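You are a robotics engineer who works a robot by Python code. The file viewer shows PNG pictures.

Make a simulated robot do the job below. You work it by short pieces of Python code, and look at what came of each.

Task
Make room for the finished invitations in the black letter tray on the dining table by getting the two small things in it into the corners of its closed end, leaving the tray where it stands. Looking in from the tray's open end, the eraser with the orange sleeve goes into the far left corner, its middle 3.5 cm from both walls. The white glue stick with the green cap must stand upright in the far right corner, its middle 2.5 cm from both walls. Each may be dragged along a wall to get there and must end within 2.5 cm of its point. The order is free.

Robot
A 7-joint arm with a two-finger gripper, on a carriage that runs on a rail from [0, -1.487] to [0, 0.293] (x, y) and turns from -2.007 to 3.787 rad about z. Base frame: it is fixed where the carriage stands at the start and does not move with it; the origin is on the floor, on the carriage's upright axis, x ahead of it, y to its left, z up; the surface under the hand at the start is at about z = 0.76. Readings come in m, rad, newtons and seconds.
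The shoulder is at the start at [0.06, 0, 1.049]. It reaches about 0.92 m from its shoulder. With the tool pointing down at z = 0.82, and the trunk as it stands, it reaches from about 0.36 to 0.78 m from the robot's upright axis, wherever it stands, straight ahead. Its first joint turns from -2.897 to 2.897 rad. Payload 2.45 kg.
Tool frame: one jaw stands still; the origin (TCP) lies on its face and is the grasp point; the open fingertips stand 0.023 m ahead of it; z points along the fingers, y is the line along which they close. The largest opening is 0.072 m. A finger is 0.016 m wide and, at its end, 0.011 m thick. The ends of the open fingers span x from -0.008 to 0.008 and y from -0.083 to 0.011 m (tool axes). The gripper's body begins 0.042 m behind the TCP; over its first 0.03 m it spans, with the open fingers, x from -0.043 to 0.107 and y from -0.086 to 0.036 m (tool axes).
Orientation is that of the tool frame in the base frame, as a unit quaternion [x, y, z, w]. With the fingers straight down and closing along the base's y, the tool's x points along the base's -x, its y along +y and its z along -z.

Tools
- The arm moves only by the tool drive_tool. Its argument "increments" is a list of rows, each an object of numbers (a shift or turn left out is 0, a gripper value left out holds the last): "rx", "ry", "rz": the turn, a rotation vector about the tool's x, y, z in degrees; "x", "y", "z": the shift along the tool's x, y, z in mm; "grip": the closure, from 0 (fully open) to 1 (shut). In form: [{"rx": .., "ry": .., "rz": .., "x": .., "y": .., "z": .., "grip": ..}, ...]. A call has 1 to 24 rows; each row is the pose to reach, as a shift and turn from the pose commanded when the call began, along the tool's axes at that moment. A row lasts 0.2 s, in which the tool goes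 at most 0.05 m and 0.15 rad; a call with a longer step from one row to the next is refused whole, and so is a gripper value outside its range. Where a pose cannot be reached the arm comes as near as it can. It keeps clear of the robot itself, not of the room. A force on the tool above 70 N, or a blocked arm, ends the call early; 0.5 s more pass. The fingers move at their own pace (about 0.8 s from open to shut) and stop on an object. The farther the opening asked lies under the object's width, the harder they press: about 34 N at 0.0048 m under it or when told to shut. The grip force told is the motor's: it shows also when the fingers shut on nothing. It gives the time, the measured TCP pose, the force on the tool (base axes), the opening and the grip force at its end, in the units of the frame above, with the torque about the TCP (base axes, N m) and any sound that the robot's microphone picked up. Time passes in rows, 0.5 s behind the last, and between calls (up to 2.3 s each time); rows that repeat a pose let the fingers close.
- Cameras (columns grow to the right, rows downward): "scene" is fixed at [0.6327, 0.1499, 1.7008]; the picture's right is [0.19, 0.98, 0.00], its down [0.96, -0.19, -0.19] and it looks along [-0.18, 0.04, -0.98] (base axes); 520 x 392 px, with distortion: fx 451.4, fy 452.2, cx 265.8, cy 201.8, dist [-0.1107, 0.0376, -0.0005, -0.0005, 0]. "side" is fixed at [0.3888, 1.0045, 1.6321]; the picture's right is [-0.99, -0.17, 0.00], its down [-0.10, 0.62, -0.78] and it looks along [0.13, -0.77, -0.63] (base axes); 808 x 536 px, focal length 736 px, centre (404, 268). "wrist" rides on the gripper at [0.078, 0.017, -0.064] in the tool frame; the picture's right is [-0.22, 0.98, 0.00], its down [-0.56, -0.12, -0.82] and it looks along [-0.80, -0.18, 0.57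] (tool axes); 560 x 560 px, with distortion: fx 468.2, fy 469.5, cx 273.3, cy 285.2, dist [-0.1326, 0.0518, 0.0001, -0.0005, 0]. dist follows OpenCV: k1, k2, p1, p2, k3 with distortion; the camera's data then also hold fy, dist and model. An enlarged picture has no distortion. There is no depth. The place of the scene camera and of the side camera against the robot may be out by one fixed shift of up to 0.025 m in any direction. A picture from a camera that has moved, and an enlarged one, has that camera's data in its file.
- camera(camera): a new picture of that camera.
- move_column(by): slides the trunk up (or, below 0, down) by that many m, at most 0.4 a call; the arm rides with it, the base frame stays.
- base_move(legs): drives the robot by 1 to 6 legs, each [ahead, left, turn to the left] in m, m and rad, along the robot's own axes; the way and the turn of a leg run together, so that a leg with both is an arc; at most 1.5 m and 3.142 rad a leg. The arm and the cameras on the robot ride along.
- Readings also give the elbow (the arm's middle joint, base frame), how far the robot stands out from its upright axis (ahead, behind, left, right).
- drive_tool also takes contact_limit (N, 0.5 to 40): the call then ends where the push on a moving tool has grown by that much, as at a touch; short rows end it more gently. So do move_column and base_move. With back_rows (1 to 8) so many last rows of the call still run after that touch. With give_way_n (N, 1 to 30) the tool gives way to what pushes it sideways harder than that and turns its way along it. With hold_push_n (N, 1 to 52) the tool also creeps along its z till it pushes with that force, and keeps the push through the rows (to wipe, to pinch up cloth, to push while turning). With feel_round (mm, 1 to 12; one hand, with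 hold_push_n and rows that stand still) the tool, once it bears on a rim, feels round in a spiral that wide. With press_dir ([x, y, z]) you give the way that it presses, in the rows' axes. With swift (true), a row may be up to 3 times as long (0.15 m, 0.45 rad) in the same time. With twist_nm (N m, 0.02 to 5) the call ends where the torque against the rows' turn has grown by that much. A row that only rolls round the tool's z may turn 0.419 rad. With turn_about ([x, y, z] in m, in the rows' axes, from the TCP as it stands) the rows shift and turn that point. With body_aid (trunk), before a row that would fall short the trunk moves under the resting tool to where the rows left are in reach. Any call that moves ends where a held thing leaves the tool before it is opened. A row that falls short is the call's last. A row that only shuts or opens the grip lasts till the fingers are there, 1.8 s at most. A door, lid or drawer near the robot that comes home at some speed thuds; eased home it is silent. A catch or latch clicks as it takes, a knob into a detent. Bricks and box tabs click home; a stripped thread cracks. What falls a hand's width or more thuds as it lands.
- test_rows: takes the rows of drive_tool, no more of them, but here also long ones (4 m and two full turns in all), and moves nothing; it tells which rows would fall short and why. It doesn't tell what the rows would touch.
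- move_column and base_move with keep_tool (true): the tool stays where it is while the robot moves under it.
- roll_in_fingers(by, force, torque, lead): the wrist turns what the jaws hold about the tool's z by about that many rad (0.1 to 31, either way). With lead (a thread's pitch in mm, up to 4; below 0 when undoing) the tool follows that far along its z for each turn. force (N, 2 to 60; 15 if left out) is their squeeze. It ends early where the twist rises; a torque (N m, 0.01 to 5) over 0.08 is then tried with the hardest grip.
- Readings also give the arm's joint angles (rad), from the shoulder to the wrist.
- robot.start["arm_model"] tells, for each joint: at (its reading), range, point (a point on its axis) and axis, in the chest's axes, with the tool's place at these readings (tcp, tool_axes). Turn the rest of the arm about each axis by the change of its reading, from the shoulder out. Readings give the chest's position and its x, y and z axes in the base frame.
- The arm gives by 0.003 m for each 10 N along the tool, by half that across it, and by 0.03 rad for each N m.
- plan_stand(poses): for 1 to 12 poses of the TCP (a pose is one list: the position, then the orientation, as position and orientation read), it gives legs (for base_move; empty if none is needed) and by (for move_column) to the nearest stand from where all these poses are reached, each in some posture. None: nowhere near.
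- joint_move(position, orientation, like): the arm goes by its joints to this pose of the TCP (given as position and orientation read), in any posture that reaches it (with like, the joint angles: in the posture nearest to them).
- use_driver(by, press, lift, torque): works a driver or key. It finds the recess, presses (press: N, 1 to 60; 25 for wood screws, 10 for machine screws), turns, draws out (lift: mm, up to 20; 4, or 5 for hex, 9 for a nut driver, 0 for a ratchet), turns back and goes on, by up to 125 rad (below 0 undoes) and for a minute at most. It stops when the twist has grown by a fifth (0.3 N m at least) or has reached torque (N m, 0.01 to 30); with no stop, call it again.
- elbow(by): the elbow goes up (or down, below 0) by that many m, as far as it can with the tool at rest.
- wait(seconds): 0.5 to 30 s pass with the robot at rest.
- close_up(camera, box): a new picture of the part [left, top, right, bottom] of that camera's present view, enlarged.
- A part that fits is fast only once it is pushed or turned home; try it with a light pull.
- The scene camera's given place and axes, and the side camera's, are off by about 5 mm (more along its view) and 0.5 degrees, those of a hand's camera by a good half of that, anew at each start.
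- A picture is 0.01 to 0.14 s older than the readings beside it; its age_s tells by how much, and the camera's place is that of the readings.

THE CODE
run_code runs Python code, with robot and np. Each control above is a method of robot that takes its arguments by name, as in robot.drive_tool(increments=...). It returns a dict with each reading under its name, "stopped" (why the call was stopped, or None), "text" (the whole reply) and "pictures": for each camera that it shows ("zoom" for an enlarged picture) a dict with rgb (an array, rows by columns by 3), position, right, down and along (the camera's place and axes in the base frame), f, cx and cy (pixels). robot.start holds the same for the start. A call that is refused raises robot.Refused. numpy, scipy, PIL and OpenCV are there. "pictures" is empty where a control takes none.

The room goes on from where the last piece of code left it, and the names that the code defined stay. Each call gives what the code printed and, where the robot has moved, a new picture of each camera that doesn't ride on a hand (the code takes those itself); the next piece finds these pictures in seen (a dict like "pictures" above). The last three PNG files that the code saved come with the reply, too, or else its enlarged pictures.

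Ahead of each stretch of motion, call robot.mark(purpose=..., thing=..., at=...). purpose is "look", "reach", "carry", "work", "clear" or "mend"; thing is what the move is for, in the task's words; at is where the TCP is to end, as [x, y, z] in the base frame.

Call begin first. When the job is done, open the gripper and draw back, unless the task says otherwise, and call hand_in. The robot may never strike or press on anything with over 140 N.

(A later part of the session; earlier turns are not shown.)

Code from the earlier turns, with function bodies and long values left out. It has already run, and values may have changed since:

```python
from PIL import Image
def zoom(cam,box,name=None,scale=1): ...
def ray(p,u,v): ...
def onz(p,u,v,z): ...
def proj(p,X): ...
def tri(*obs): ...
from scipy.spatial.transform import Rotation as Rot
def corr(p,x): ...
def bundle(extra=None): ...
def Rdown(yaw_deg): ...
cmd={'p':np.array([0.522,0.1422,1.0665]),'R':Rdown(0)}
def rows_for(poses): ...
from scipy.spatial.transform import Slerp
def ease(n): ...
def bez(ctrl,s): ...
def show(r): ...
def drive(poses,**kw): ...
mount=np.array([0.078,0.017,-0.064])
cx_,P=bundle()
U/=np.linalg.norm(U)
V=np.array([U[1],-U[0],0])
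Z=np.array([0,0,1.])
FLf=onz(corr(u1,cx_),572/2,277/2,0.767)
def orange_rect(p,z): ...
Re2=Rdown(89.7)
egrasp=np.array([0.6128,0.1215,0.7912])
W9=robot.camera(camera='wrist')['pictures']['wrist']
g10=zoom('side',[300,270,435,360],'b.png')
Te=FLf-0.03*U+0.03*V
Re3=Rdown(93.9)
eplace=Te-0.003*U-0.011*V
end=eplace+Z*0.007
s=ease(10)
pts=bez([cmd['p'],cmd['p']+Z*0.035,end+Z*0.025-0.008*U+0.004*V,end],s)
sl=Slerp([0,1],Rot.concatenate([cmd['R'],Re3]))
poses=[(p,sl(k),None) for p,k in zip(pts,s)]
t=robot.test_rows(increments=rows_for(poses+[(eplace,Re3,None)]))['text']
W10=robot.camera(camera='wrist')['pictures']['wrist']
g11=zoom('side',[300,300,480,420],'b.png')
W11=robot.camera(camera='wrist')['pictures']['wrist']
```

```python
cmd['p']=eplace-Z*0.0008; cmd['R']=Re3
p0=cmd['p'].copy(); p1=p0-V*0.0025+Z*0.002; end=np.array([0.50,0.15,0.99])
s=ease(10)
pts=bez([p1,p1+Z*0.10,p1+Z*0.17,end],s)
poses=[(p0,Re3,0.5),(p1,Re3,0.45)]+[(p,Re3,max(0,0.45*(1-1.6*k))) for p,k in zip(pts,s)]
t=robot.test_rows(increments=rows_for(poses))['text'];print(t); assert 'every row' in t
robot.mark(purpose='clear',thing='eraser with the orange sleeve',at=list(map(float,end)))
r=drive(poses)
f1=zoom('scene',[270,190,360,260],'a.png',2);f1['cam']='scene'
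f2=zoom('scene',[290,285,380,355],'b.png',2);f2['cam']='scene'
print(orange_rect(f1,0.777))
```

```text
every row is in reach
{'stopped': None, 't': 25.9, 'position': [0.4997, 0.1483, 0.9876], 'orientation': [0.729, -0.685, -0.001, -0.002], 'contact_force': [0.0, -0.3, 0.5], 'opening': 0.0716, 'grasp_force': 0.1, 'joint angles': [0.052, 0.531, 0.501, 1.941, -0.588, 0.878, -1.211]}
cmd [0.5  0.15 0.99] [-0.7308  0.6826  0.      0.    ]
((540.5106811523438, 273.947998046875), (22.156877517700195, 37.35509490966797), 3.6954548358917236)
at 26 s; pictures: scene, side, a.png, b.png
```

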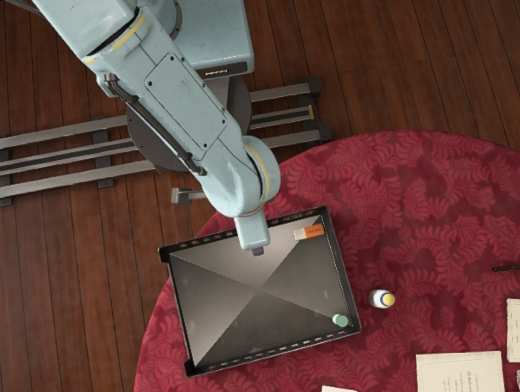

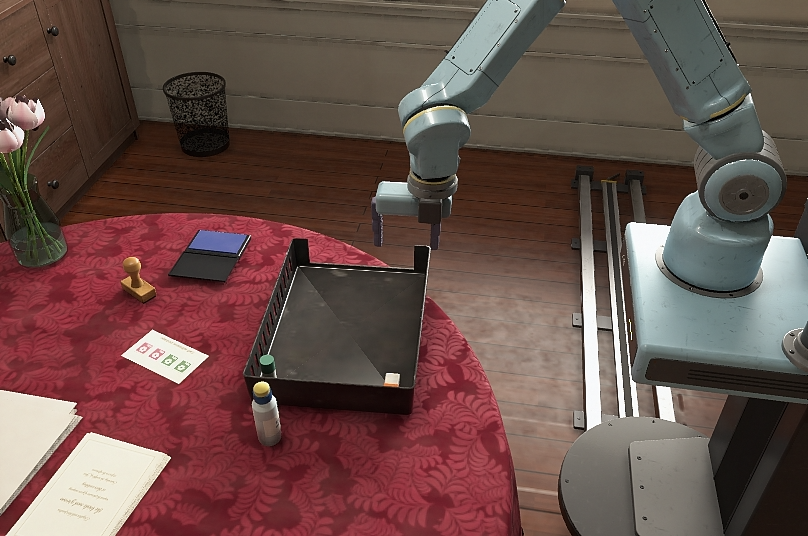

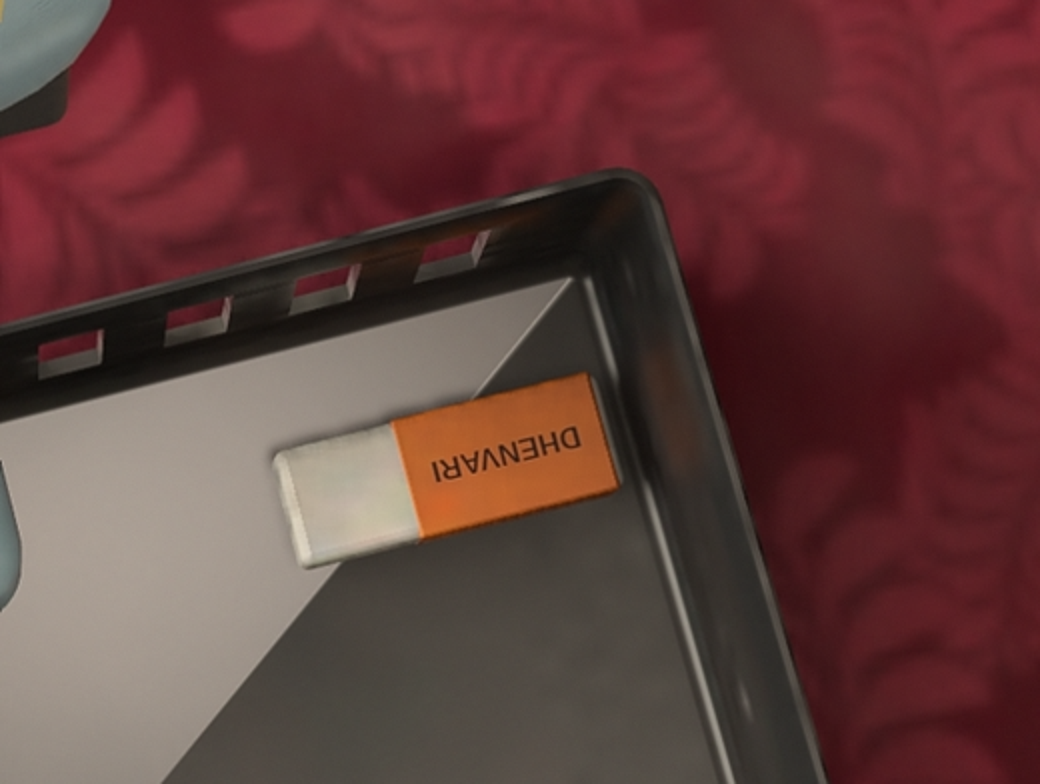

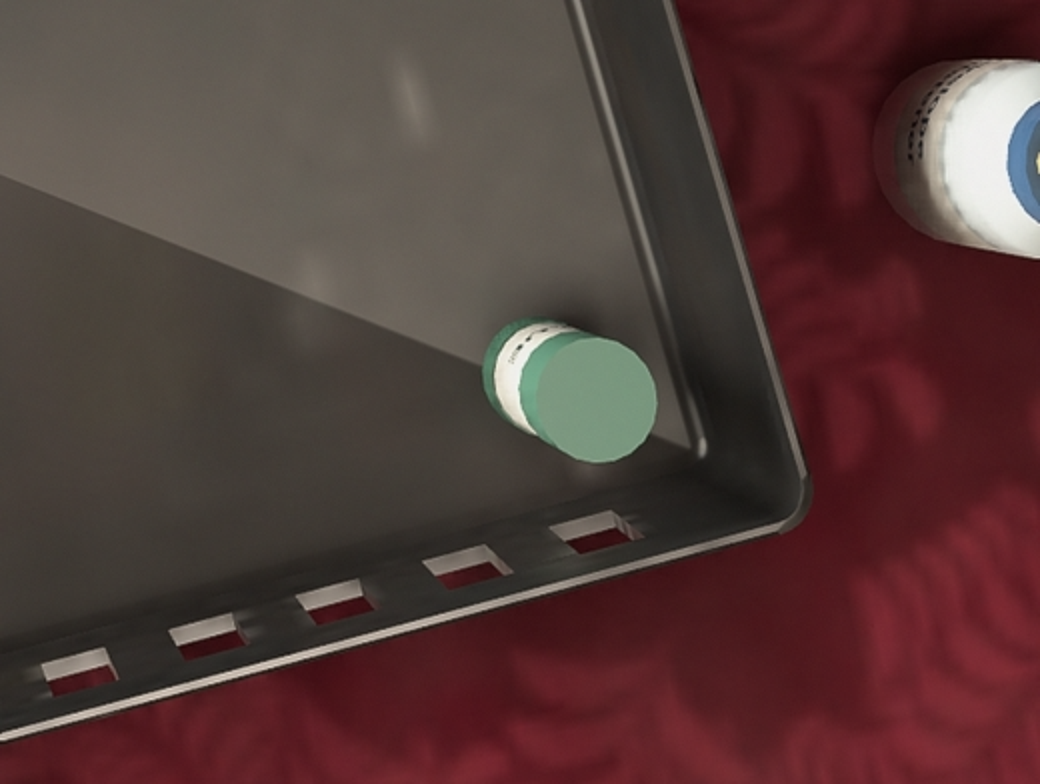

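```python
f3=zoom('scene',[270,190,360,260]);f3['cam']='scene';print(orange_rect(f3,0.777))
En=np.mean([onz(corr(f1,cx_),u/2,v/2,0.776) for u,v in [(273,453),(302,571),(623,488),(594,371)]],0)
print('eraser: end wall, side wall',(FLf-En)@U+.005,(En-FLf)@V+.005)
Gn=onz(corr(f2,cx_),596/2,399/2,P['cap'][2]);print('glue: end wall, side wall',(P['FRfloor']-Gn)@U+.005,(P['FRfloor']-Gn)@V+.005)
f4=zoom('side',[220,220,460,440],'a.png')
```

```text
((540.554443359375, 273.9508056640625), (22.069154739379883, 37.35509490966797), 3.6954548358917236)
eraser: end wall, side wall 0.03829991203137887 0.03523088617327341
glue: end wall, side wall 0.027712167389445593 0.02521339816442232
at 26 s; pictures: a.png
```

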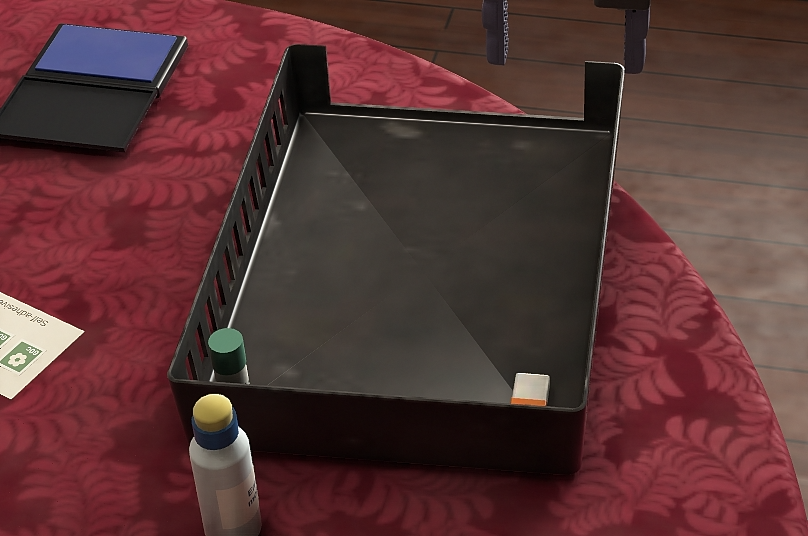

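Request:
hand_in()

```text
Handed in.
```

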